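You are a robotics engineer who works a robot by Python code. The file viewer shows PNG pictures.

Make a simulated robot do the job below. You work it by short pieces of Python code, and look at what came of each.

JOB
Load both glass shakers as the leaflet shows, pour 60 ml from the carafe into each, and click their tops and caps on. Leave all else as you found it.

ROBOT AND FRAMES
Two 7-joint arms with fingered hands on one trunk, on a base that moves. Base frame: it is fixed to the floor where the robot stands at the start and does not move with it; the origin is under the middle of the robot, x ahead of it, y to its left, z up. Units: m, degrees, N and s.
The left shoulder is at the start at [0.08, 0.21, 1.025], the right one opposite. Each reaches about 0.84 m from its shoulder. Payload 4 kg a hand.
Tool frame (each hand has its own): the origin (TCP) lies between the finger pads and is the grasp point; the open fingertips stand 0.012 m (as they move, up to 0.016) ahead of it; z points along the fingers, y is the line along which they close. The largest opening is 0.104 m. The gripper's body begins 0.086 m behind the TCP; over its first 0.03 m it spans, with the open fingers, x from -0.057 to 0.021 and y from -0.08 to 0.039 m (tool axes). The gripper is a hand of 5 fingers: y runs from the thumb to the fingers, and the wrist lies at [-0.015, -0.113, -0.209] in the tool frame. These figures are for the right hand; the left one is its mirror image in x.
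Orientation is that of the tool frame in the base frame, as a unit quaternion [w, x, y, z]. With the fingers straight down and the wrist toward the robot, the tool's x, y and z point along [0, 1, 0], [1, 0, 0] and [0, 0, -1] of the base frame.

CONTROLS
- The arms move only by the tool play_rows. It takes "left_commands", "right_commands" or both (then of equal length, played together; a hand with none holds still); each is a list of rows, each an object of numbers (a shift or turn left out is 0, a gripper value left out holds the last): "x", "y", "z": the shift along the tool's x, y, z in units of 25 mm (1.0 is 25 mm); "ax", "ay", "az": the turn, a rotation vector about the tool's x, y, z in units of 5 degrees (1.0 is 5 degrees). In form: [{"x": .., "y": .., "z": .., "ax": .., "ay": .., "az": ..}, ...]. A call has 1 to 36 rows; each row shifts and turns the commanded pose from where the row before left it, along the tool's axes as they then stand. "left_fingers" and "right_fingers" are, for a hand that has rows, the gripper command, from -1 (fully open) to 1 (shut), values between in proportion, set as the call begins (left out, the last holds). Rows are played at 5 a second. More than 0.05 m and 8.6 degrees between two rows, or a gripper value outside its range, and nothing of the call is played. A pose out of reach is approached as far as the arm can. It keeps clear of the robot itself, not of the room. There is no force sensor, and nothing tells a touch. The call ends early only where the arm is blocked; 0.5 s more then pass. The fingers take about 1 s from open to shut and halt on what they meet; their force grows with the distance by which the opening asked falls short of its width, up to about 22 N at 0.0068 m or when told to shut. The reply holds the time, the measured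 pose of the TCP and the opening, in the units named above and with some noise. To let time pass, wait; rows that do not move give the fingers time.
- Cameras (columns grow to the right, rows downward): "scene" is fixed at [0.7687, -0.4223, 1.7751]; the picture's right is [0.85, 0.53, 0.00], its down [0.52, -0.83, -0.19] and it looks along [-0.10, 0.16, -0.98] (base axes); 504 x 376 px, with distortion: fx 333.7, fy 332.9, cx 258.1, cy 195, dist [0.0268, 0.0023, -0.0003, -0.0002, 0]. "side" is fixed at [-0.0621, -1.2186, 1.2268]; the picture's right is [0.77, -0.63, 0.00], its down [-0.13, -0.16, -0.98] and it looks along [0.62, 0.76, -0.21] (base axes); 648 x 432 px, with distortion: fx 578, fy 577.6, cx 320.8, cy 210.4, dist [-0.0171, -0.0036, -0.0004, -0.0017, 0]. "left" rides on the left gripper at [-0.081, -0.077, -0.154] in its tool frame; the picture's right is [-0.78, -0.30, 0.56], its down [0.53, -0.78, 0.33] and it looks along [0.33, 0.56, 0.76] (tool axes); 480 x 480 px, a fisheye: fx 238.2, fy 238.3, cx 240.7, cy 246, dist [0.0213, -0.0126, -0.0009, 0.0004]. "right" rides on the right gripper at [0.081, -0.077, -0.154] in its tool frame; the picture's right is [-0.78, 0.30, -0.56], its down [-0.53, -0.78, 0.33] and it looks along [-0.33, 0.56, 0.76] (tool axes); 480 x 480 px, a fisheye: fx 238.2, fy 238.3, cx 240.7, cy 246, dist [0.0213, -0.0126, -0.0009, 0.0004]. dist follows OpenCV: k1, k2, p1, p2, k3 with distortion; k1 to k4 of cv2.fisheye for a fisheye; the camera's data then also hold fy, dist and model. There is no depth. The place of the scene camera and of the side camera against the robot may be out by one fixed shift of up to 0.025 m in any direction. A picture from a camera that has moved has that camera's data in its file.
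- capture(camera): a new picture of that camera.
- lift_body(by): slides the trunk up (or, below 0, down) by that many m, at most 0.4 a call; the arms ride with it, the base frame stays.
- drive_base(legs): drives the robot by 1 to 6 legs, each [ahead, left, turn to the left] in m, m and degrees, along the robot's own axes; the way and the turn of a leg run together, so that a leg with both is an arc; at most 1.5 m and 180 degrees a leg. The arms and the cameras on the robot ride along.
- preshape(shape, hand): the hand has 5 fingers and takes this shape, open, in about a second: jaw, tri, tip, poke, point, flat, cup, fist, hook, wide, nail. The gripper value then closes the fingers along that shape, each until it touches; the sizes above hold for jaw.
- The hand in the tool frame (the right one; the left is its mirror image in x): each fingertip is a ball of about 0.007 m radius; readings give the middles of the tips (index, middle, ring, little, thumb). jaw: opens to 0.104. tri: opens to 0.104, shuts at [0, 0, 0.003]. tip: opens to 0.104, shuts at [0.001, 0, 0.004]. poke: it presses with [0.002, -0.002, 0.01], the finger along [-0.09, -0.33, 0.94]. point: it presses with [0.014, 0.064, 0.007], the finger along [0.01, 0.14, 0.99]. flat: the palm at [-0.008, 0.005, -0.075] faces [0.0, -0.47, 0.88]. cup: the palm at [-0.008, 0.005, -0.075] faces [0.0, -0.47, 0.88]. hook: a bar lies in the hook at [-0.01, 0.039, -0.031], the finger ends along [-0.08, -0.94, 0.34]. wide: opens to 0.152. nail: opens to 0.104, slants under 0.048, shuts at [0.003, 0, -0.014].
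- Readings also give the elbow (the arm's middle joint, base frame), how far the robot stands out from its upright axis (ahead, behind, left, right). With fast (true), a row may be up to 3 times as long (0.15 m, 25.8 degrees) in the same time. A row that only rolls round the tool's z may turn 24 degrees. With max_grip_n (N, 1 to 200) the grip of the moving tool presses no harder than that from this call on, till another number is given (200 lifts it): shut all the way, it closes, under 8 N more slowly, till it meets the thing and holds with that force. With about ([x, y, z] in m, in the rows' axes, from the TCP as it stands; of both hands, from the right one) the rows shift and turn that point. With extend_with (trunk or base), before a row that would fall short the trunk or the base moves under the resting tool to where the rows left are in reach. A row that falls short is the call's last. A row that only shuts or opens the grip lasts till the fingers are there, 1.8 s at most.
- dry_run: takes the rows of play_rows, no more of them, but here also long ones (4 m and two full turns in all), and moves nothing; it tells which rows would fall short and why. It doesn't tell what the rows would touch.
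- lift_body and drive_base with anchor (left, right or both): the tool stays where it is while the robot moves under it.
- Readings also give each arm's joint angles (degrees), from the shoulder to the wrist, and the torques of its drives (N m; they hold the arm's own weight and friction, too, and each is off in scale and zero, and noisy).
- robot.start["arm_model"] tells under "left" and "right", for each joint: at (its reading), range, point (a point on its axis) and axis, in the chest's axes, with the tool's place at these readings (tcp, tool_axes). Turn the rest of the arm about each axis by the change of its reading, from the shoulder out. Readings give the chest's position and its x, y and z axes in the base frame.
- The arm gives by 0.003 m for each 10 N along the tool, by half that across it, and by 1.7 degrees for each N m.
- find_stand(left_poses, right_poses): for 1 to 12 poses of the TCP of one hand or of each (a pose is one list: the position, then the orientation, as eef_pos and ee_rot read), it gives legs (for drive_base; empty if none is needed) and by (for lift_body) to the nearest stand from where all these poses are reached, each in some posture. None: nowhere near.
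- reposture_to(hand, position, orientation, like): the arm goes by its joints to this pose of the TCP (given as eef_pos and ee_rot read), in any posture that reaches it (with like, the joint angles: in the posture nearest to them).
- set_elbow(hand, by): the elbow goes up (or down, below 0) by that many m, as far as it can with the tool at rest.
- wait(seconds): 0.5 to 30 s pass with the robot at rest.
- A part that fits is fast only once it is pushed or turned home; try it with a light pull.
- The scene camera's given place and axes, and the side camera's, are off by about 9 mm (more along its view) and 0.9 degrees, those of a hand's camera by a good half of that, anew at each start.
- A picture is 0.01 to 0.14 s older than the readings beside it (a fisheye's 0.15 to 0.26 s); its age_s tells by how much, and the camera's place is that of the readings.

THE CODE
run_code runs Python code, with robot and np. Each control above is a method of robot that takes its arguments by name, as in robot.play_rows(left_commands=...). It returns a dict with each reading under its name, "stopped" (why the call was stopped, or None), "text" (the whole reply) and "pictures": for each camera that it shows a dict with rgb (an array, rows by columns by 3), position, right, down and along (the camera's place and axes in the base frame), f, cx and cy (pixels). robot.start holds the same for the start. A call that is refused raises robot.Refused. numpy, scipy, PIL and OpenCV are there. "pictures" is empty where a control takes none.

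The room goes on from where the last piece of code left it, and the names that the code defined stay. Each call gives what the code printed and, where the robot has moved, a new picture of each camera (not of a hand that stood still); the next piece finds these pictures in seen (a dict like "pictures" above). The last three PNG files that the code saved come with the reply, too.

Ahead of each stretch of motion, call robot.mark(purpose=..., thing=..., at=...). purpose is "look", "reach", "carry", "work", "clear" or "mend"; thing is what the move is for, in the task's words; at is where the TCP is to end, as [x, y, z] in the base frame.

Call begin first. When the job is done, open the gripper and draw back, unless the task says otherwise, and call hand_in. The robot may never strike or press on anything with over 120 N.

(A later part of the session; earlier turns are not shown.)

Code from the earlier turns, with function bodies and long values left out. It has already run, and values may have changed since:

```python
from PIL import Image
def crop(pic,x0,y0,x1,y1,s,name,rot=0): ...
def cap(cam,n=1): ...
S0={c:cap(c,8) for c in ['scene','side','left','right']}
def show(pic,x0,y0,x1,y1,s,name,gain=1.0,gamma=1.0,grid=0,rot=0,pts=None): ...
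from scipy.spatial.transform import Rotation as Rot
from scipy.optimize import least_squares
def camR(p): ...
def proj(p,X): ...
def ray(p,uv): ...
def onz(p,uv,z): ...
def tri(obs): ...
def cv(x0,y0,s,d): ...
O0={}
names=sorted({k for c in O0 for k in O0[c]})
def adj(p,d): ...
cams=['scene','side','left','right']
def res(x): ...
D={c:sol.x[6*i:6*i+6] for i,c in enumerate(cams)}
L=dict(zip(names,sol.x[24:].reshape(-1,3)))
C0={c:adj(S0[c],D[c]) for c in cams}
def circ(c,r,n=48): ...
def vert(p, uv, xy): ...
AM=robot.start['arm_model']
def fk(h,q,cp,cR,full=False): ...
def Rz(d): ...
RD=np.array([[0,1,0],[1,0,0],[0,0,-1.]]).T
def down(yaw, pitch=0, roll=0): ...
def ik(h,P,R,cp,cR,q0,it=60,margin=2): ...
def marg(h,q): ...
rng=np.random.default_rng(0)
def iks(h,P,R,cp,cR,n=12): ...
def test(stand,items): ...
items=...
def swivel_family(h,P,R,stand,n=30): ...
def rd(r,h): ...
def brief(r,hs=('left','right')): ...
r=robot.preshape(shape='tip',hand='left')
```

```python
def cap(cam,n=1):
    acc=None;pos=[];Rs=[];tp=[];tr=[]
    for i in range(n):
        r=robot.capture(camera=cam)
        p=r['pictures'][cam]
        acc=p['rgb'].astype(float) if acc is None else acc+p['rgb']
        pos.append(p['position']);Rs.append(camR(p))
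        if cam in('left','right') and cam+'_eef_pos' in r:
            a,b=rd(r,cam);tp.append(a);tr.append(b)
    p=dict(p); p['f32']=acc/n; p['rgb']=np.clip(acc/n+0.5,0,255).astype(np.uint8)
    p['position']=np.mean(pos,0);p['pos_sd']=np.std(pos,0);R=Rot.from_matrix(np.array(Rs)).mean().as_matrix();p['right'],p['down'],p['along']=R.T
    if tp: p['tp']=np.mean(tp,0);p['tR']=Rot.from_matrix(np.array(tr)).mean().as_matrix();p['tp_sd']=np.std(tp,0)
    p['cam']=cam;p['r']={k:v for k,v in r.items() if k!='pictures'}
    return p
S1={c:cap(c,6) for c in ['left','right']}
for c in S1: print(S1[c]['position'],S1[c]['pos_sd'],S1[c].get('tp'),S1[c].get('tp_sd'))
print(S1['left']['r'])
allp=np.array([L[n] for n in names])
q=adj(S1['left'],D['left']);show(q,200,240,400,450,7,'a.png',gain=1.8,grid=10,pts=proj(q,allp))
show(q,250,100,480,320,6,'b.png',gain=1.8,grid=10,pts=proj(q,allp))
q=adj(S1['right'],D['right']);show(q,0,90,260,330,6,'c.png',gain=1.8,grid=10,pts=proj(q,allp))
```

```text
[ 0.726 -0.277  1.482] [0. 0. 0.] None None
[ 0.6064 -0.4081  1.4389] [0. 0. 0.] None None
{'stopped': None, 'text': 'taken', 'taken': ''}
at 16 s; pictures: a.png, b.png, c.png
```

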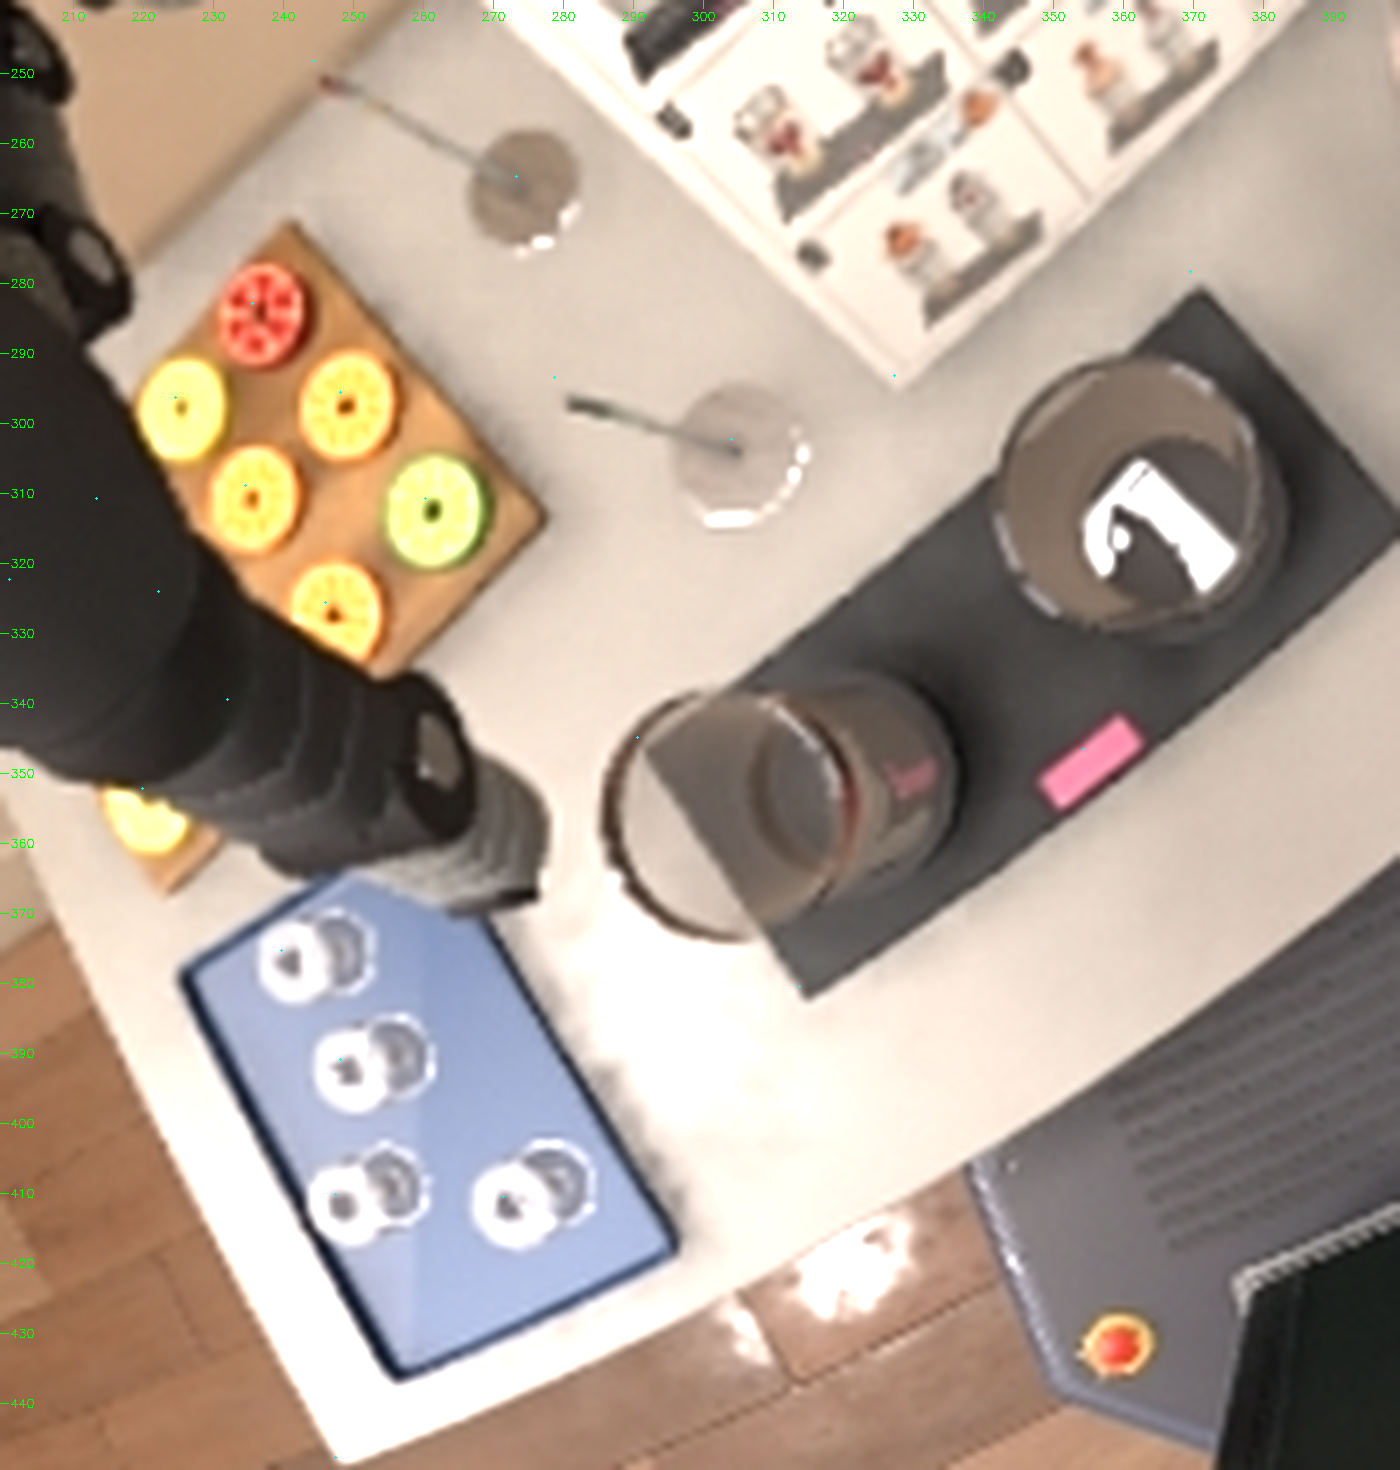

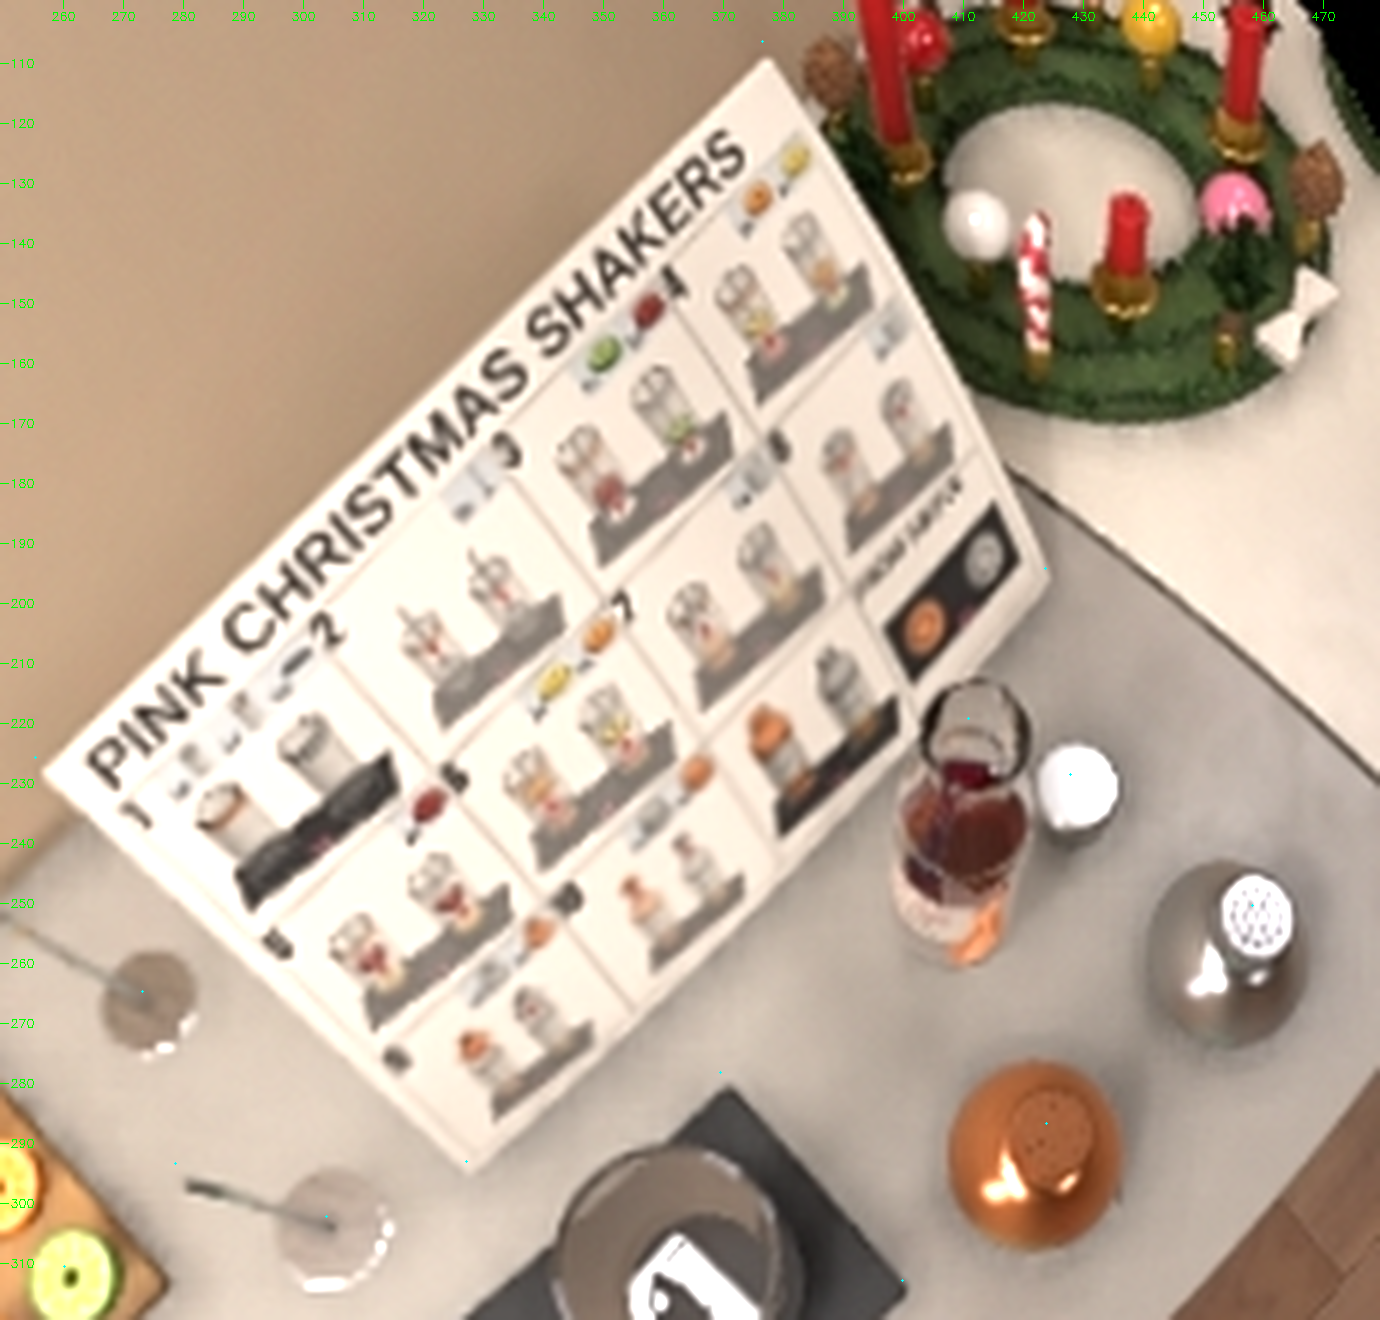

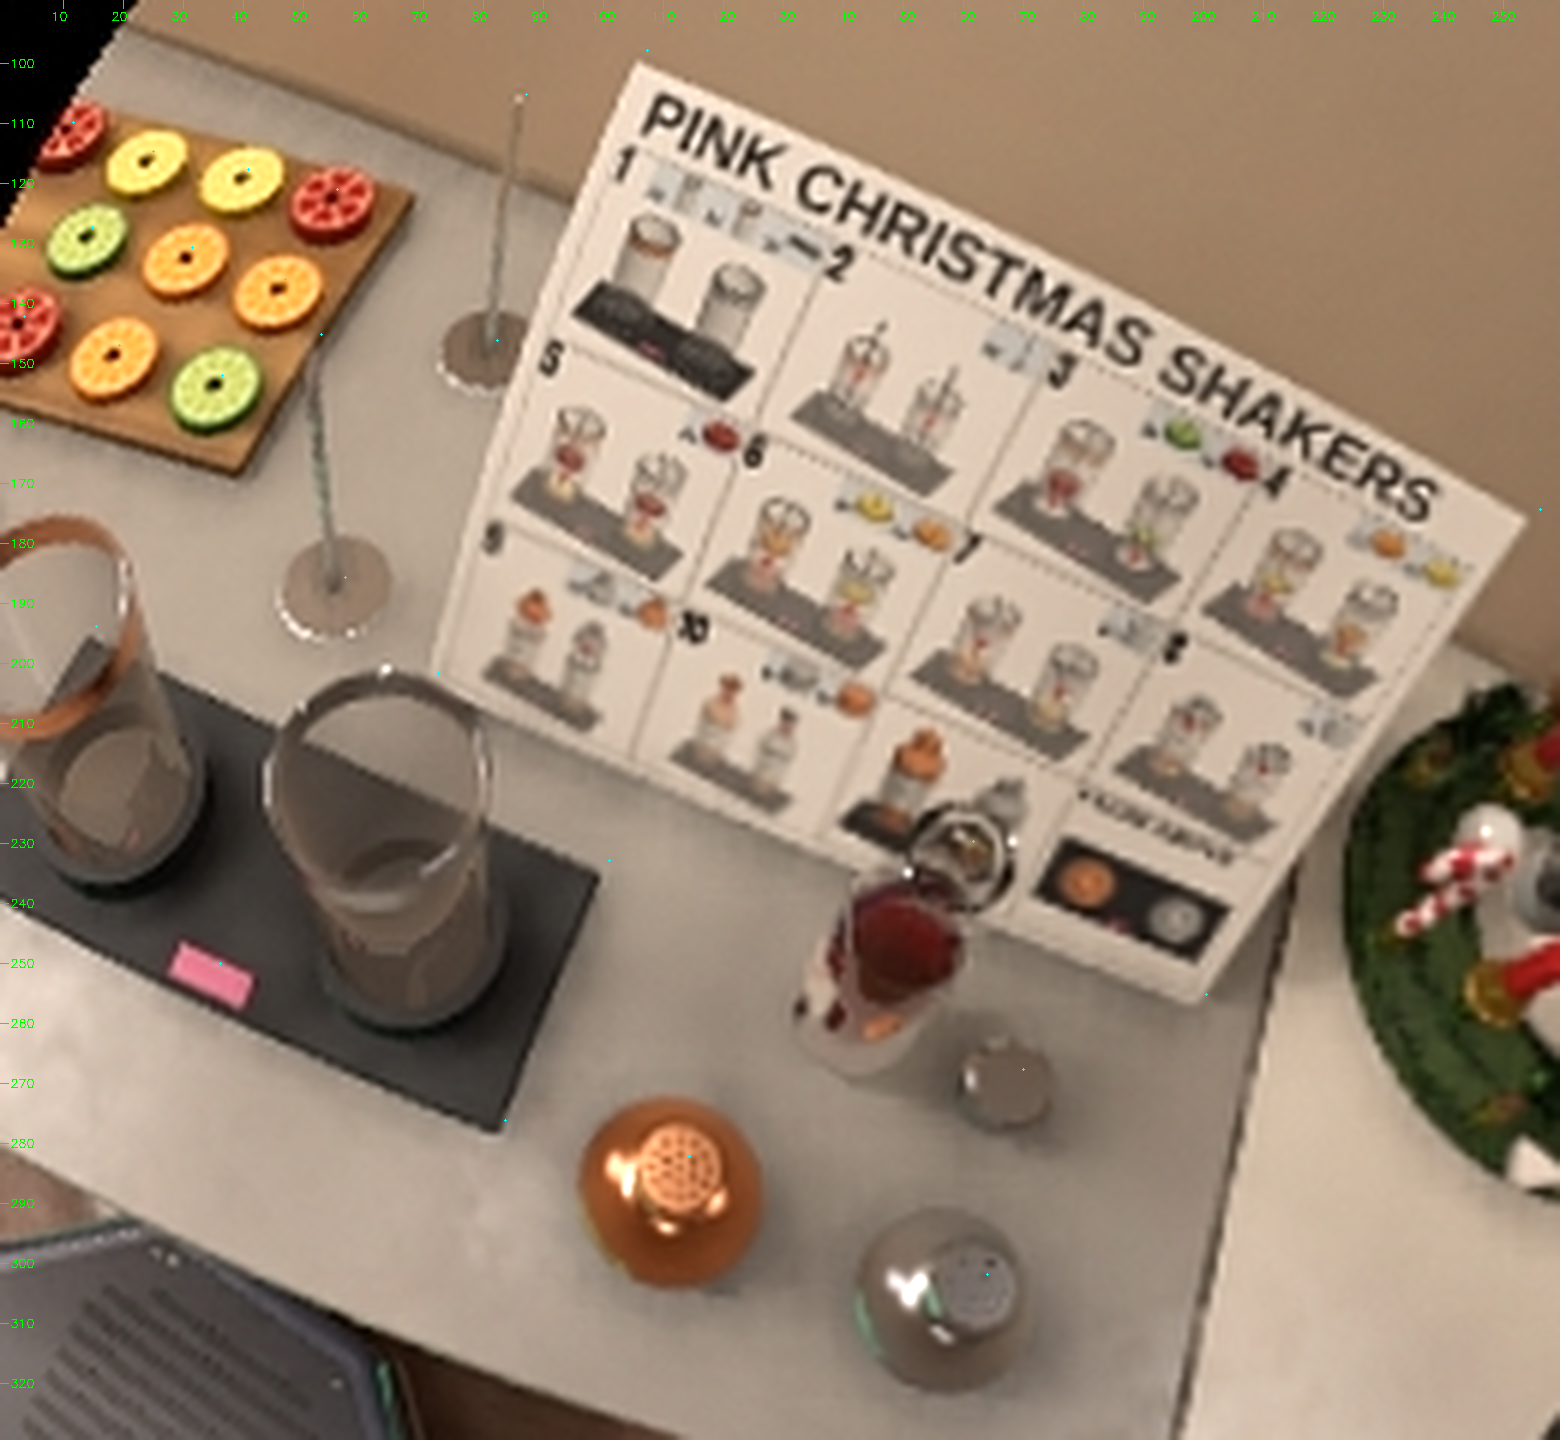

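```python
for k in ('At',): O0['left'].pop(k)
O0['right'].pop('tc')
VIEWS=[(c,S0[c],O0[c],0) for c in cams]
VIEWS.append(('left',S1['left'],{**cv(200,240,7,dict(R3=(260,312),Y3=(181,407),O3=(346,405),O2=(252,498),G1=(433,511),O1=(333,614),I4=(290,962),I3=(347,1071),I2=(344,1205),I1=(509,1206),tc=(342,1465),Mnl=(807,1000),Mfl=(642,748),Mfr=(1200,285),pink=(1091,762),Ab=(740,452),At=(568,402),Bb=(524,189),Bt=(320,79),Lbl=(900,391))),
 **cv(250,100,6,dict(Ltl=(41,772),Ltr=(768,57),Lbr=(1052,575),Mnr=(909,1292),Ct=(1052,1134),St=(1257,914),Scap=(1078,786),Car=(976,733)))},1))
VIEWS.append(('right',S1['right'],cv(0,90,6,dict(R2=(65,131),Y2=(145,162),Y3=(240,179),R3=(331,199),G2=(86,237),O2=(185,258),O3=(278,289),R1=(17,324),O1=(113,355),G1=(214,385),Ab=(334,587),Bb=(489,350),Bt=(519,97),Ltl=(637,60),Ltr=(1529,520),Lbr=(1198,1004),Mfr=(601,875),Mnr=(499,1134),Mfl=(90,636),pink=(211,975),Ct=(680,1166),St=(977,1285),Car=(961,857))),1))
PRI={'scene':(0.02,0.7),'side':(0.02,0.7),'left':(0.004,0.45),'right':(0.004,0.45)}
EXTRA=[]
def BA(verbose=True,pose_sd=(0.0008,0.1),base_sd=(0.003,0.2)):
    global D,L,C0,names,VD,BS
    names=sorted({k for v in VIEWS for k in v[2]})
    for n in names:
        if n not in L: L[n]=tri([(adj(v[1],D[v[0]]),v[2][n]) for v in VIEWS if n in v[2]])[0]
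    nv=len(VIEWS);idx=[[names.index(k) for k in v[2]] for v in VIEWS];uv=[np.array(list(v[2].values())) for v in VIEWS]
    def camv(x,j):
        c,p,_,s=VIEWS[j];i=cams.index(c)
        q=adj(p,x[6*i:6*i+6]+(x[27+6*j:33+6*j] if i>=2 else 0))
        if s==0 and i>=2:
            R=Rz(np.degrees(x[26]));q['position']=R@q['position']+np.r_[x[24:26],0];q['right'],q['down'],q['along']=(R@camR(q)).T
        return q
    def res(x):
        r=[];pts=x[27+6*nv:].reshape(-1,3)
        for i,c in enumerate(cams):
            d=x[6*i:6*i+6];r+= [d[:3]/PRI[c][0],d[3:]/np.radians(PRI[c][1])]
        r+=[x[24:26]/base_sd[0],x[26:27]/np.radians(base_sd[1])]
        for j in range(nv):
            r.append(((proj(camv(x,j),pts[idx[j]])-uv[j])/0.3).ravel())
            d=x[27+6*j:33+6*j];r+=[d[:3]/pose_sd[0],d[3:]/np.radians(pose_sd[1])]
        z=lambda k:pts[names.index(k),2]
        for g in (['Mnl','Mnr','Mfl','Mfr'],['Y1','Y2','Y3','O1','O2','O3','G1','G2'],['R1','R2','R3'],['I1','I2','I3','I4'],['Ct','St'],['Lbl','Lbr','tc'],['Ltl','Ltr'],['At','Bt'],['Ab','Bb']):
            zz=np.array([z(k) for k in g]);r.append((zz-zz.mean())/0.0005)
        for a,b in (('At','Ab'),('Bt','Bb')): r.append((pts[names.index(a),:2]-pts[names.index(b),:2])/0.0005)
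        for f in EXTRA: r.append(f(x,pts))
        return np.concatenate(r)
    x0=np.r_[np.concatenate([D[c] for c in cams]),np.zeros(3+6*nv),np.array([L[n] for n in names]).ravel()]
    sol=least_squares(res,x0,loss='soft_l1',x_scale=0.001,max_nfev=40);x=sol.x
    D={c:x[6*i:6*i+6] for i,c in enumerate(cams)};L.update(zip(names,x[27+6*nv:].reshape(-1,3)));C0={c:camv(x,i) for i,c in enumerate(cams)}
    VD=[camv(x,j) for j in range(nv)]
    cov=np.linalg.inv(sol.jac.T@sol.jac);sd=np.sqrt(np.diag(cov))
    for i,c in enumerate(cams): print(c,D[c][:3],np.degrees(D[c][3:]),'sd',sd[6*i:6*i+3])
    print('base',x[24:26],np.degrees(x[26]))
    for j in range(nv):
        e=proj(VD[j],x[27+6*nv:].reshape(-1,3)[idx[j]])-uv[j];n=np.linalg.norm(e,axis=1)
        print(j,VIEWS[j][0],'rms %.2f'%np.sqrt((n**2).mean()),[(k,round(a,1)) for k,a in zip(VIEWS[j][2],n) if a>0.9],x[27+6*j:30+6*j],np.degrees(x[30+6*j:33+6*j]))
    if verbose:
        for i,n in enumerate(names): print(n,L[n],sd[27+6*nv+3*i:30+6*nv+3*i])
BA()
```

```text
scene [ 0.0208  0.001  -0.008 ] [-0.5041 -0.1145  0.2896] sd [0.0043 0.0042 0.0043]
side [0.0105 0.0005 0.0227] [-0.5878 -0.1857  0.2468] sd [0.0061 0.0047 0.0062]
left [ 0.0052 -0.0011  0.0007] [-0.4459 -0.2639  0.6544] sd [0.0043 0.0032 0.0033]
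right [-0.0017 -0.0012 -0.0044] [-0.0135 -0.3306  0.0476] sd [0.0031 0.0035 0.004 ]
base [-0.0018  0.0005] 0.040233300703249285
0 scene rms 0.24 [] [-0.  0.  0.] [ 0.  0. -0.]
1 side rms 0.38 [('R3', np.float64(1.0))] [-0.  0. -0.] [ 0. -0.  0.]
2 left rms 0.30 [] [ 0.     -0.     -0.0002] [-0.0333  0.0226 -0.0239]
3 right rms 0.37 [] [-0.0002 -0.      0.0001] [-0.0386 -0.0172  0.0014]
4 left rms 0.30 [('At', np.float64(0.9))] [ 0.0001 -0.      0.0003] [ 0.0162 -0.0353  0.0457]
5 right rms 0.33 [('Bt', np.float64(1.2))] [ 0.0001 -0.     -0.0002] [0.0378 0.0038 0.0009]
Ab [ 0.9446 -0.1524  0.7975] [0.004  0.0046 0.0051]
At [ 0.9444 -0.1526  0.9725] [0.004  0.0046 0.0044]
Bb [ 1.1128 -0.1542  0.7972] [0.0045 0.0049 0.0051]
Bt [ 1.1131 -0.1544  0.9723] [0.0044 0.0049 0.0045]
Car [ 0.8343 -0.4741  0.9858] [0.0035 0.0039 0.0043]
Ct [ 0.7259 -0.4135  0.8571] [0.0035 0.0039 0.0045]
G1 [ 1.0159 -0.031   0.8164] [0.0044 0.0051 0.0051]
G2 [1.0763 0.1144 0.8165] [0.0049 0.0058 0.0051]
I1 [0.7391 0.1121 0.8398] [0.0044 0.0053 0.0047]
I2 [0.7784 0.1841 0.8398] [0.0046 0.0056 0.0047]
I3 [0.8291 0.1443 0.8396] [0.0045 0.0055 0.0047]
I4 [0.8859 0.1412 0.8397] [0.0046 0.0055 0.0047]
Lbl [ 0.9148 -0.2218  0.7978] [0.0039 0.0045 0.0049]
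Lbr [ 0.894  -0.6424  0.798 ] [0.0039 0.0041 0.0049]
Ltl [ 1.0664 -0.2291  1.0594] [0.0042 0.0046 0.0043]
Ltr [ 1.044  -0.6512  1.0587] [0.0042 0.0044 0.0043]
Mfl [ 0.8728 -0.0401  0.7998] [0.0042 0.0049 0.0048]
Mfr [ 0.8556 -0.338   0.7998] [0.0037 0.0041 0.0048]
Mnl [ 0.7436 -0.0329  0.7995] [0.0041 0.0048 0.0048]
Mnr [ 0.727  -0.3314  0.7992] [0.0036 0.004  0.0048]
O1 [1.0112 0.0393 0.8164] [0.0046 0.0054 0.0051]
O2 [1.0857 0.0421 0.8163] [0.0048 0.0055 0.0051]
O3 [ 1.0865 -0.0261  0.8164] [0.0046 0.0053 0.0051]
R1 [1.0063 0.1099 0.8192] [0.0047 0.0057 0.0051]
R2 [1.1414 0.1906 0.819 ] [0.0054 0.0063 0.0052]
R3 [ 1.1559 -0.0161  0.8192] [0.0049 0.0055 0.0052]
Scap [ 0.8178 -0.5515  0.8176] [0.0037 0.004  0.0049]
St [ 0.7129 -0.5447  0.8573] [0.0036 0.0039 0.0045]
Y1 [1.0012 0.1797 0.8165] [0.0049 0.006  0.0051]
Y2 [1.1409 0.1193 0.8165] [0.0051 0.0059 0.0051]
Y3 [1.151  0.0492 0.8164] [0.005  0.0057 0.0051]
pink [ 0.7467 -0.1825  0.8046] [0.0038 0.0043 0.0047]
tc [0.6656 0.3002 0.7975] [0.005  0.0063 0.0049]
at 16 s; pictures: none, as the robot has not moved
```

```python
def chest(r): return np.array(r['chest position']),np.array(r['chest axes']).T
cp,cR=chest(r);print(cR)
print(fk('left',r['left_joint angles'],cp,cR)[0],fk('left',r['left_joint angles'],cp,cR.T)[0],r['left_eef_pos'])
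```

```text
[[ 0.968   0.251   0.001 ]
 [-0.251   0.968  -0.0024]
 [-0.0016  0.0021  1.    ]]
[ 0.8197 -0.2132  1.3307] [ 0.8457 -0.0018  1.332 ] [0.8201, -0.2165, 1.3295]
at 16 s; pictures: none, as the robot has not moved
```

```python
def ik_sw(h,P,R,cp,cR,sw,q0=None):
    # sw: swivel in deg, 0 = elbow down, + = outward
    sg=1 if h=='left' else -1
    S=cp+cR@np.array(AM[h]['point'][1]);W=np.array(P)+R@np.array([0.015*sg,-0.113,-0.209])
    u=W-S;d=np.linalg.norm(u);u/=d
    if d>0.602: return None
    dn=np.array([0,0,-1.]);dn-=u*(dn@u);dn/=np.linalg.norm(dn);out=np.cross(u,dn)*sg
    E=S+u*d/2+np.sqrt(max(0.302**2-d*d/4,0))*(np.cos(np.radians(sw))*dn+np.sin(np.radians(sw))*out)
    e=cR.T@(E-S)
    best=None
    if q0 is None:
        j1=np.degrees(np.arctan2(e[1],e[0]))*sg;j2=np.degrees(np.arccos(-e[2]/np.linalg.norm(e)))
        starts=[[j1,j2,-sw*0.9,80,a,-70,b] for a,b in ((30,0),(0,-60),(60,60))]
    else: starts=[q0]
    for s in starts:
        def f(q):
            p,r,pts,ax=fk(h,q,cp,cR,True)
            return np.r_[p-P,0.3*Rot.from_matrix(R@r.T).as_rotvec(),0.05*(pts[3]-E)]
        so=least_squares(f,s,x_scale=10,max_nfev=60)
        if best is None or so.cost<best.cost-1e-8: best=so
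        if so.cost<1e-7 and marg(h,so.x).min()>0: best=so;break
    return best.x,fk(h,best.x,cp,cR,True)[2],best.cost
keys=[('skA',[0.945,-0.153,0.965],-41),('skB',[1.113,-0.154,0.965],-41),('cuUp',[0.803,-0.11,1.145],-41),('siUp',[0.795,-0.267,1.145],-41),('cu',[0.803,-0.11,0.98],-41),('si',[0.795,-0.267,0.98],-41),('R2',[1.141,0.19,0.81],4),('R3',[1.156,-0.016,0.81],4),('G1',[1.016,-0.03,0.81],-41),('I1',[0.74,0.112,0.83],-41)]
for n,P,y in keys:
    print(n)
    for sw in (0,25,50,75):
        o=ik_sw('left',np.array(P),down(y),cp,cR,sw)
        print('   ',sw,np.round(o[0]),np.round(o[1][3],2),round(marg('left',o[0]).min()),'%.0e'%o[2])
```

```text
skA
    0 [-17.  28.   0.  93.   5. -84.  -8.] [0.66 0.06 1.01] 31 3e-09
    25 [ 15.  35. -45.  93.  20. -80.  10.] [0.71 0.14 1.03] 35 3e-09
    50 [ 29.  50. -73.  93.  34. -71.  26.] [0.77 0.2  1.08] 44 3e-09
    75 [ 31.  68. -92.  93.  45. -60.  42.] [0.82 0.23 1.17] 54 3e-09
skB
    0 [ -8.  55.   0.  48.  12. -67. -20.] [0.77 0.04 1.09] 46 8e-09
    25 [  4.  57. -29.  48.  31. -64. -10.] [0.79 0.09 1.1 ] 46 7e-09
    50 [ 13.  64. -57.  48.  49. -57.  -1.] [0.82 0.14 1.14] 46 7e-09
    75 [ 16.  73. -81.  48.  68. -49.   6.] [0.84 0.16 1.19] 46 7e-09
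cuUp
    0 [ -27.   45.    0.  125.   -0. -133.    0.] [ 0.7  -0.    1.06] -18 3e-09
    25 [   2.   51.  -31.  125.   30. -127.   28.] [0.77 0.09 1.08] -12 3e-09
    50 [  21.   66.  -53.  125.   51. -113.   48.] [0.82 0.17 1.15] 2 3e-09
    75 [ 32.  86. -67. 125.  66. -94.  59.] [0.83 0.24 1.25] 21 2e-09
siUp
    0 [ -47.   52.   -0.   99.  -14. -116.   11.] [ 0.66 -0.07  1.08] -1 4e-09
    25 [ -25.   57.  -29.   99.   12. -116.   32.] [ 0.75 -0.02  1.1 ] -1 4e-09
    50 [  -9.   70.  -53.   99.   35. -108.   51.] [0.82 0.03 1.17] 7 3e-09
    75 [ -0.  87. -71.  99.  54. -95.  64.] [0.85 0.07 1.26] 20 3e-09
cu
    0 [-27.   7.   0. 124.  -0. -93.   0.] [0.57 0.12 0.98] 22 3e-09
    25 [ 42.  24. -79. 124.  12. -91.  22.] [0.65 0.2  1.  ] 23 2e-09
    50 [ 44.  46. -93. 124.  23. -84.  43.] [0.73 0.25 1.07] 23 2e-09
    75 [  40.   67. -103.  124.   32.  -74.   63.] [0.8  0.27 1.17] 23 2e-09
si
    0 [-47.  26.   0.  98. -12. -89.  17.] [0.61 0.03 1.  ] 26 3e-09
    25 [-13.  34. -47.  98.   4. -91.  36.] [0.7  0.07 1.02] 24 3e-09
    50 [  1.  51. -74.  98.  20. -87.  54.] [0.78 0.09 1.09] 28 3e-09
    75 [  4.  69. -92.  98.  34. -78.  71.] [0.83 0.1  1.17] 37 3e-09
R2
    0 [ 23.  40.   0.  43.   4. -46.  -6.] [0.73 0.15 1.04] 41 8e-09
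    25 [ 36.  42. -33.  43.  18. -44.   7.] [0.73 0.21 1.05] 41 8e-09
    50 [ 44.  49. -62.  43.  32. -40.  19.] [0.74 0.25 1.08] 41 8e-09
    75 [ 47.  58. -88.  43.  46. -35.  31.] [0.76 0.28 1.12] 41 8e-09
R3
    0 [ -1.  48.  -0.  30. -17. -44.  29.] [0.76 0.07 1.06] 28 1e-08
    25 [  7.  49. -30.  30.   0. -44.  38.] [0.77 0.11 1.07] 28 1e-08
    50 [ 13.  54. -57.  30.  18. -43.  47.] [0.79 0.14 1.09] 28 1e-08
    75 [ 15.  60. -83.  30.  36. -41.  55.] [0.81 0.15 1.13] 28 1e-08
G1
    0 [  4.  22.   0.  69.  21. -60. -36.] [0.65 0.11 0.99] 55 5e-09
    25 [ 35.  28. -49.  69.  33. -53. -21.] [0.67 0.19 1.01] 62 4e-09
    50 [ 46.  41. -79.  69.  44. -44.  -6.] [0.71 0.24 1.05] 61 4e-09
    75 [  46.   55. -100.   69.   53.  -34.    9.] [0.75 0.27 1.11] 47 4e-09
I1
    0 [ 47. -31.   0. 118.  36. -78. -78.] [0.41 0.04 1.03] 29 3e-09
    25 [  7. -35.  21. 118.  43. -64. -61.] [0.37 0.15 1.05] 29 3e-09
    50 [ 342.  -51. -152.  227.   42. -306. -216.] [0.37 0.26 1.08] -235 3e-09
    75 [-47. -56.  33. 118.  41. -34. -19.] [0.42 0.35 1.13] 10 2e-09
at 16 s; pictures: none, as the robot has not moved
```

```python
def quat(R):
    q=Rot.from_matrix(R).as_quat();return [float(q[3]),float(q[0]),float(q[1]),float(q[2])]
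P=np.array([0.93,-0.145,1.06]);o=ik_sw('left',P,down(-41),cp,cR,55);qt=o[0];print(qt)
q0=np.array(r['left_joint angles'])
for s in np.linspace(0,1,11):
    p,R,pts,_=fk('left',q0+(qt-q0)*s,cp,cR,True);print(round(s,1),p,R[:,2],pts[3])
```

```text
[ 27.5204  62.5573 -67.2246 100.2621  44.1155 -83.5593  31.5132]
0.0 [ 0.8197 -0.2132  1.3307] [ 0.0005 -0.0006 -1.    ] [ 0.5767 -0.171   1.272 ]
0.1 [ 0.8673 -0.208   1.3606] [ 0.1922 -0.0772 -0.9783] [ 0.6296 -0.1613  1.2555]
0.2 [ 0.9038 -0.2041  1.3861] [ 0.3633 -0.1115 -0.925 ] [ 0.6795 -0.1416  1.2395]
0.3 [ 0.9308 -0.2043  1.401 ] [ 0.4951 -0.1189 -0.8607] [ 0.7246 -0.1127  1.2242]
0.4 [ 0.9512 -0.2088  1.3995] [ 0.5794 -0.1134 -0.8072] [ 0.7629 -0.0761  1.2096]
0.5 [ 0.9674 -0.215   1.3784] [ 0.6145 -0.1027 -0.7823] [ 0.7932 -0.0332  1.1956]
0.6 [ 0.9801 -0.2181  1.3368] [ 0.6002 -0.0877 -0.795 ] [0.8144 0.0139 1.1823]
0.7 [ 0.9868 -0.2136  1.2773] [ 0.5343 -0.0662 -0.8427] [0.8262 0.0633 1.1697]
0.8 [ 0.9834 -0.1988  1.2059] [ 0.4122 -0.0385 -0.9103] [0.8285 0.1129 1.1578]
0.9 [ 0.9654 -0.1746  1.1304] [ 0.232  -0.0117 -0.9727] [0.8216 0.161  1.1463]
1.0 [ 0.93  -0.145  1.06 ] [ 0. -0. -1.] [0.8063 0.2057 1.1354]
at 16 s; pictures: none, as the robot has not moved
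```

```python
robot.mark(purpose='reach',thing='skewer',at=[0.945,-0.153,0.965])
r=robot.reposture_to(hand='left',position=P.tolist(),orientation=quat(down(-41)),like=qt.tolist());brief(r,['left'])
CMD={'left':(P.copy(),down(-41))}
```

```text
t 20.4 stopped None base [0.4276, -0.0524, -14.3] chest [0.4253, -0.0556, 1.2796]
left [0.9311, -0.1447, 1.0612] [-0.001, 0.91, 0.415, 0.0] w 0.0976 tip 
  q [26.4, 60.4, -64.3, 100.8, 42.3, -85.9, 29.9] elbow [0.8024, 0.1993, 1.1282] 
  tq [-0.39, 11.57, 4.46, 2.36, -0.41, 0.68, -0.03] 
  tips [[-0.0003, 0.0587, 0.0019], [0.0094, -0.0039, -0.0471], [0.0246, -0.0066, -0.0551], [0.036, -0.009, -0.061], [0.0002, -0.0603, 0.0021]]
at 21 s; pictures: scene, left, side
```

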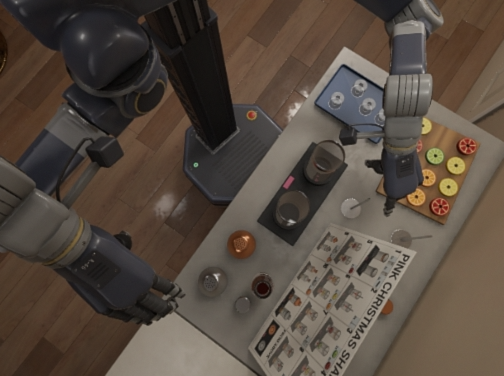

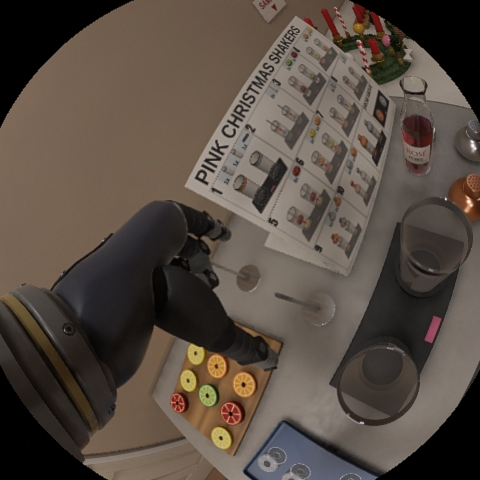

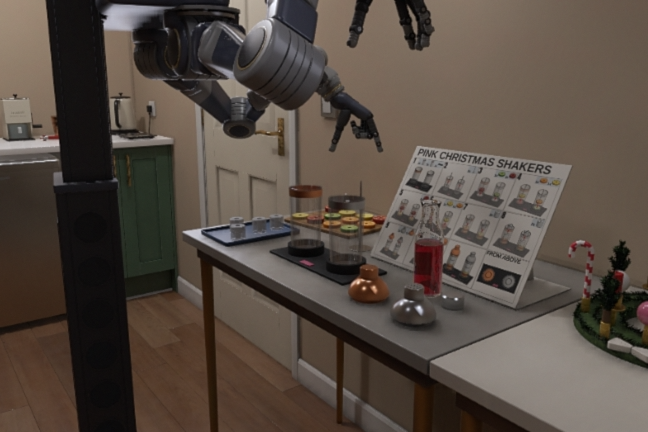

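```python
S2={c:cap(c,3) for c in ['left','side','scene']}
def cal(p): return adj(p,D[p['cam']])
def tipsw(r,h):
    p,R=rd(r,h);return p+np.array(r[h+'_fingertips'])@R.T
allp=np.array([L[n] for n in names]);tw=tipsw(r,'left')
q=cal(S2['left']);print(S2['left']['position'],rd(r,'left')[1].T@(S2['left']['position']-rd(r,'left')[0]))
show(q,160,170,370,470,5,'a.png',gain=1.8,grid=10,pts=proj(q,np.vstack([allp,tw])))
show(q,280,0,480,440,3.5,'b.png',gain=1.8,grid=10,pts=proj(q,np.vstack([allp,tw])))
q=cal(S2['side']);show(q,310,90,410,210,10,'c.png',gain=1.8,grid=10,pts=proj(q,np.vstack([allp,tw])))
```

```text
[ 0.8197 -0.1568  1.2147] [-0.082  -0.0765 -0.1534]
at 27 s; pictures: a.png, b.png, c.png
```

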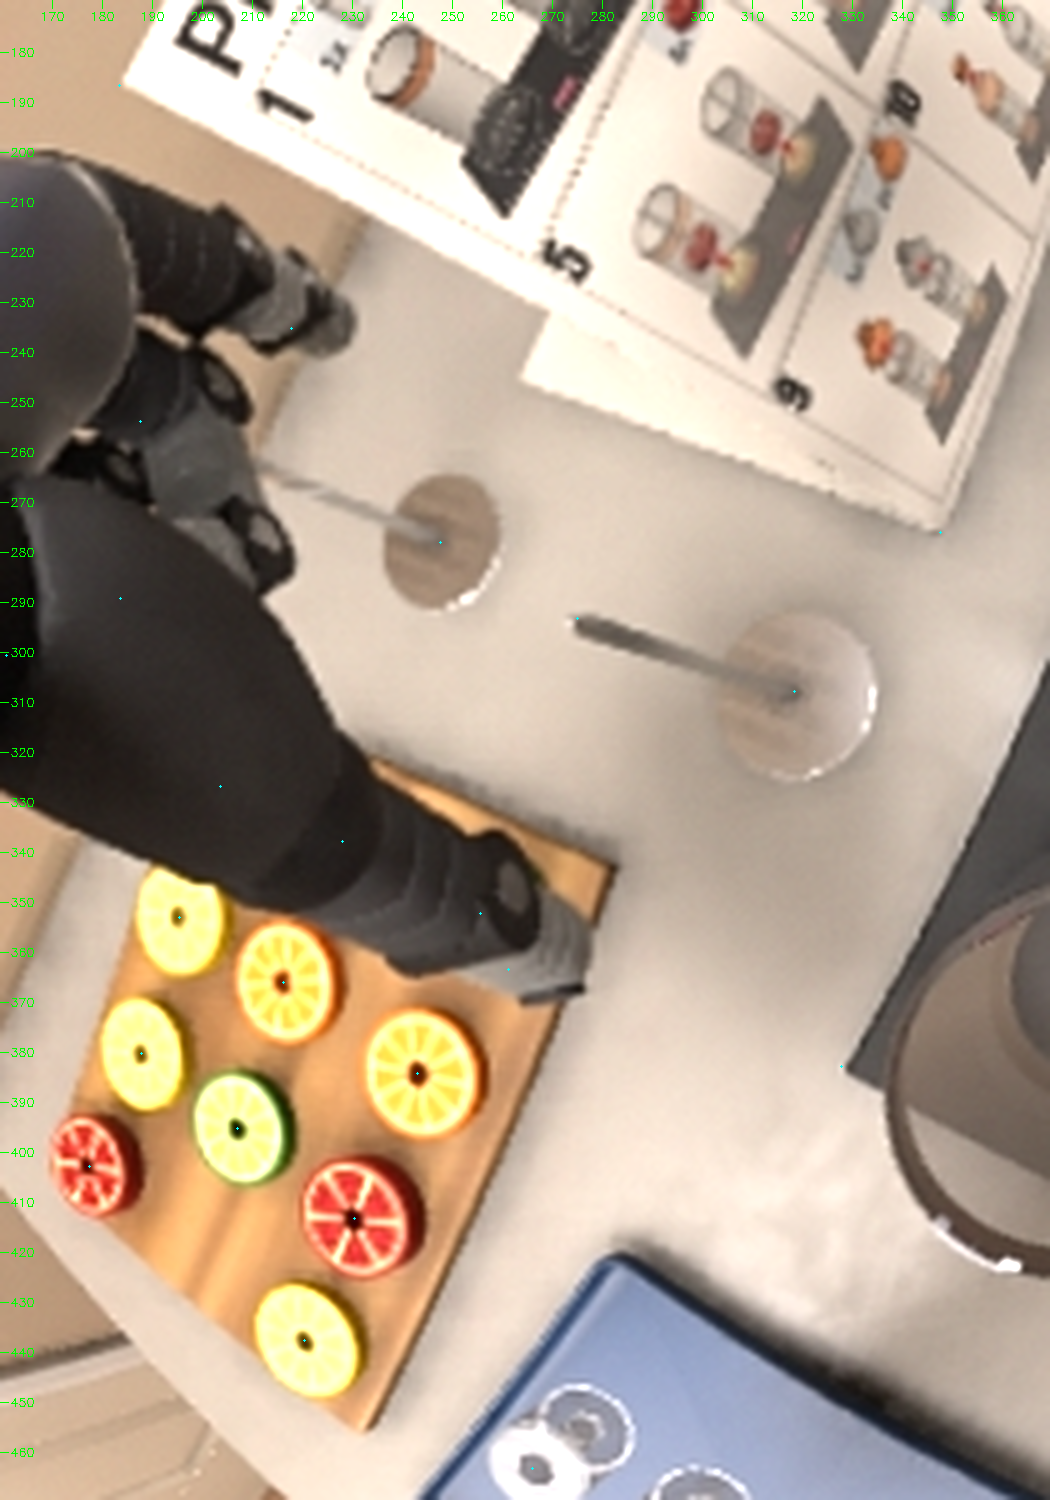

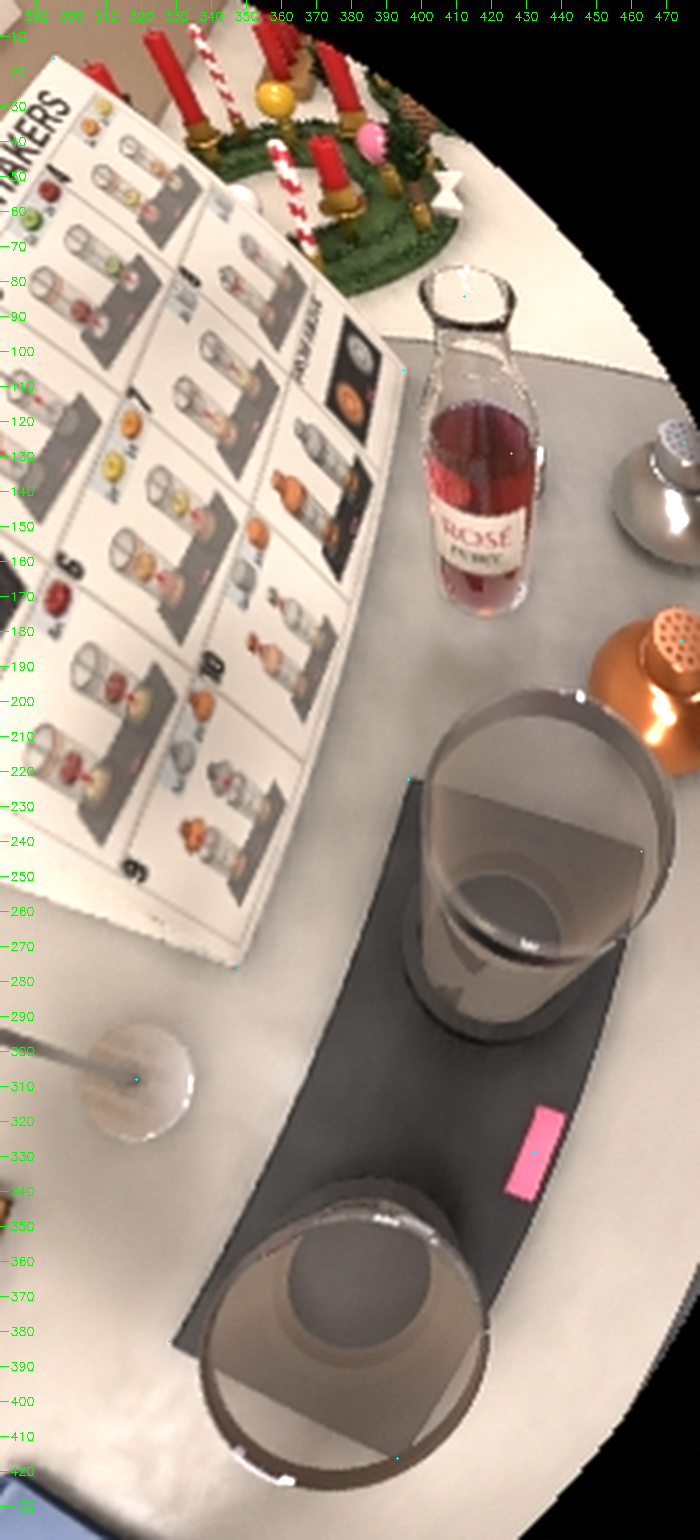

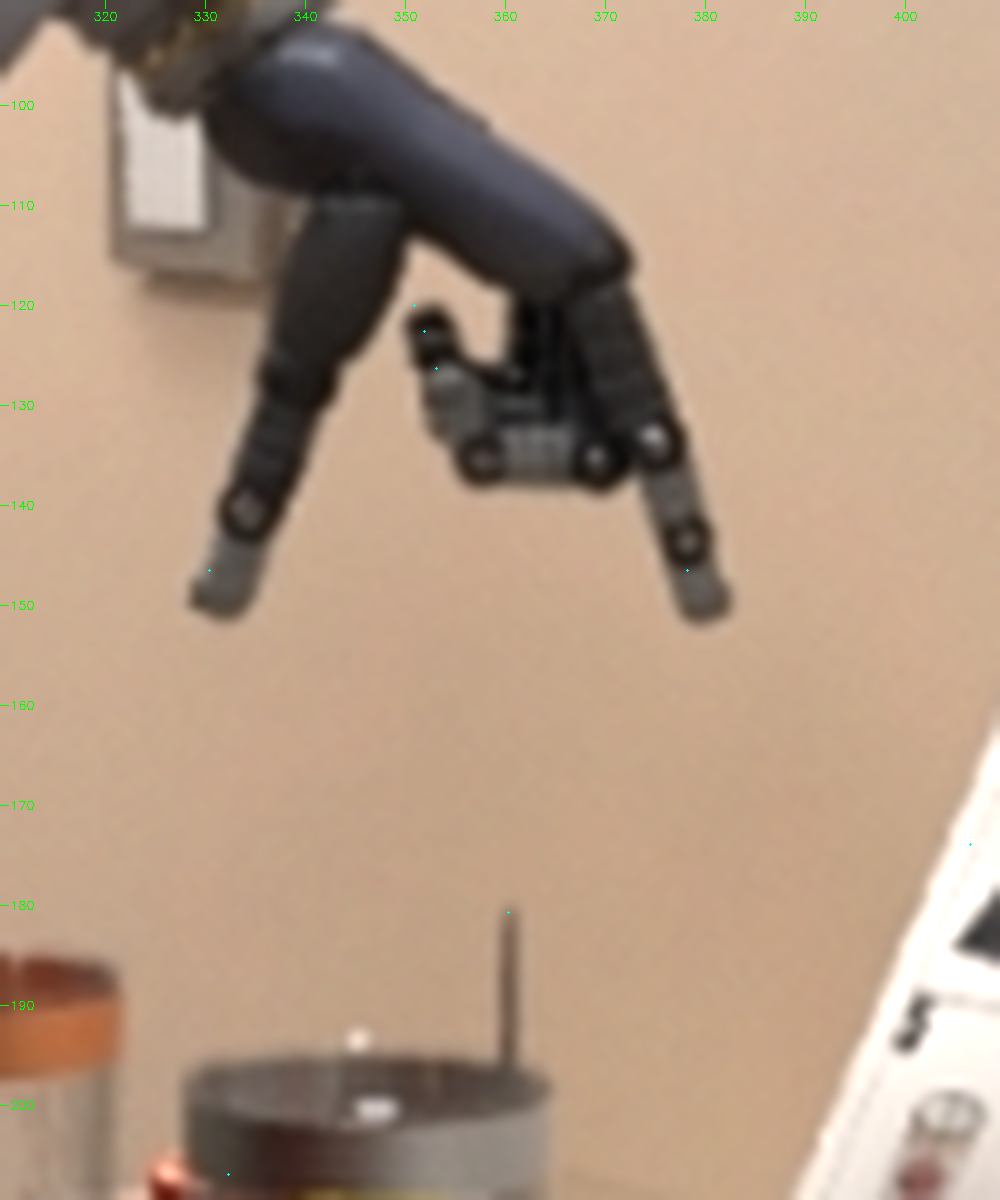

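```python
twr=tipsw(r,'right')
show(S2['side'],335,0,445,70,12,'a.png',gain=2.2,grid=5,pts=proj(cal(S2['side']),twr))
a=show(S2['scene'],140,270,200,330,10,None,gain=2.5,grid=5,pts=proj(cal(S2['scene']),twr));b=show(S2['scene'],355,150,415,225,10,None,gain=2.0,grid=5,pts=proj(cal(S2['scene']),tw))
def hcat(ims,name):
    W=sum(i.width for i in ims);H=max(i.height for i in ims);o=Image.new('RGB',(W,H));x=0
    for i in ims:o.paste(i,(x,0));x+=i.width
    o.save(name)
hcat([a,b],'b.png')
q=cal(S1['right'])
a=show(q,245,210,305,270,10,None,gain=2.5,grid=5,pts=proj(q,twr));b=show(q,200,330,260,390,10,None,gain=2.5,grid=5,pts=proj(q,twr));hcat([a,b],'c.png')
```

```text
at 27 s; pictures: a.png, b.png, c.png
```

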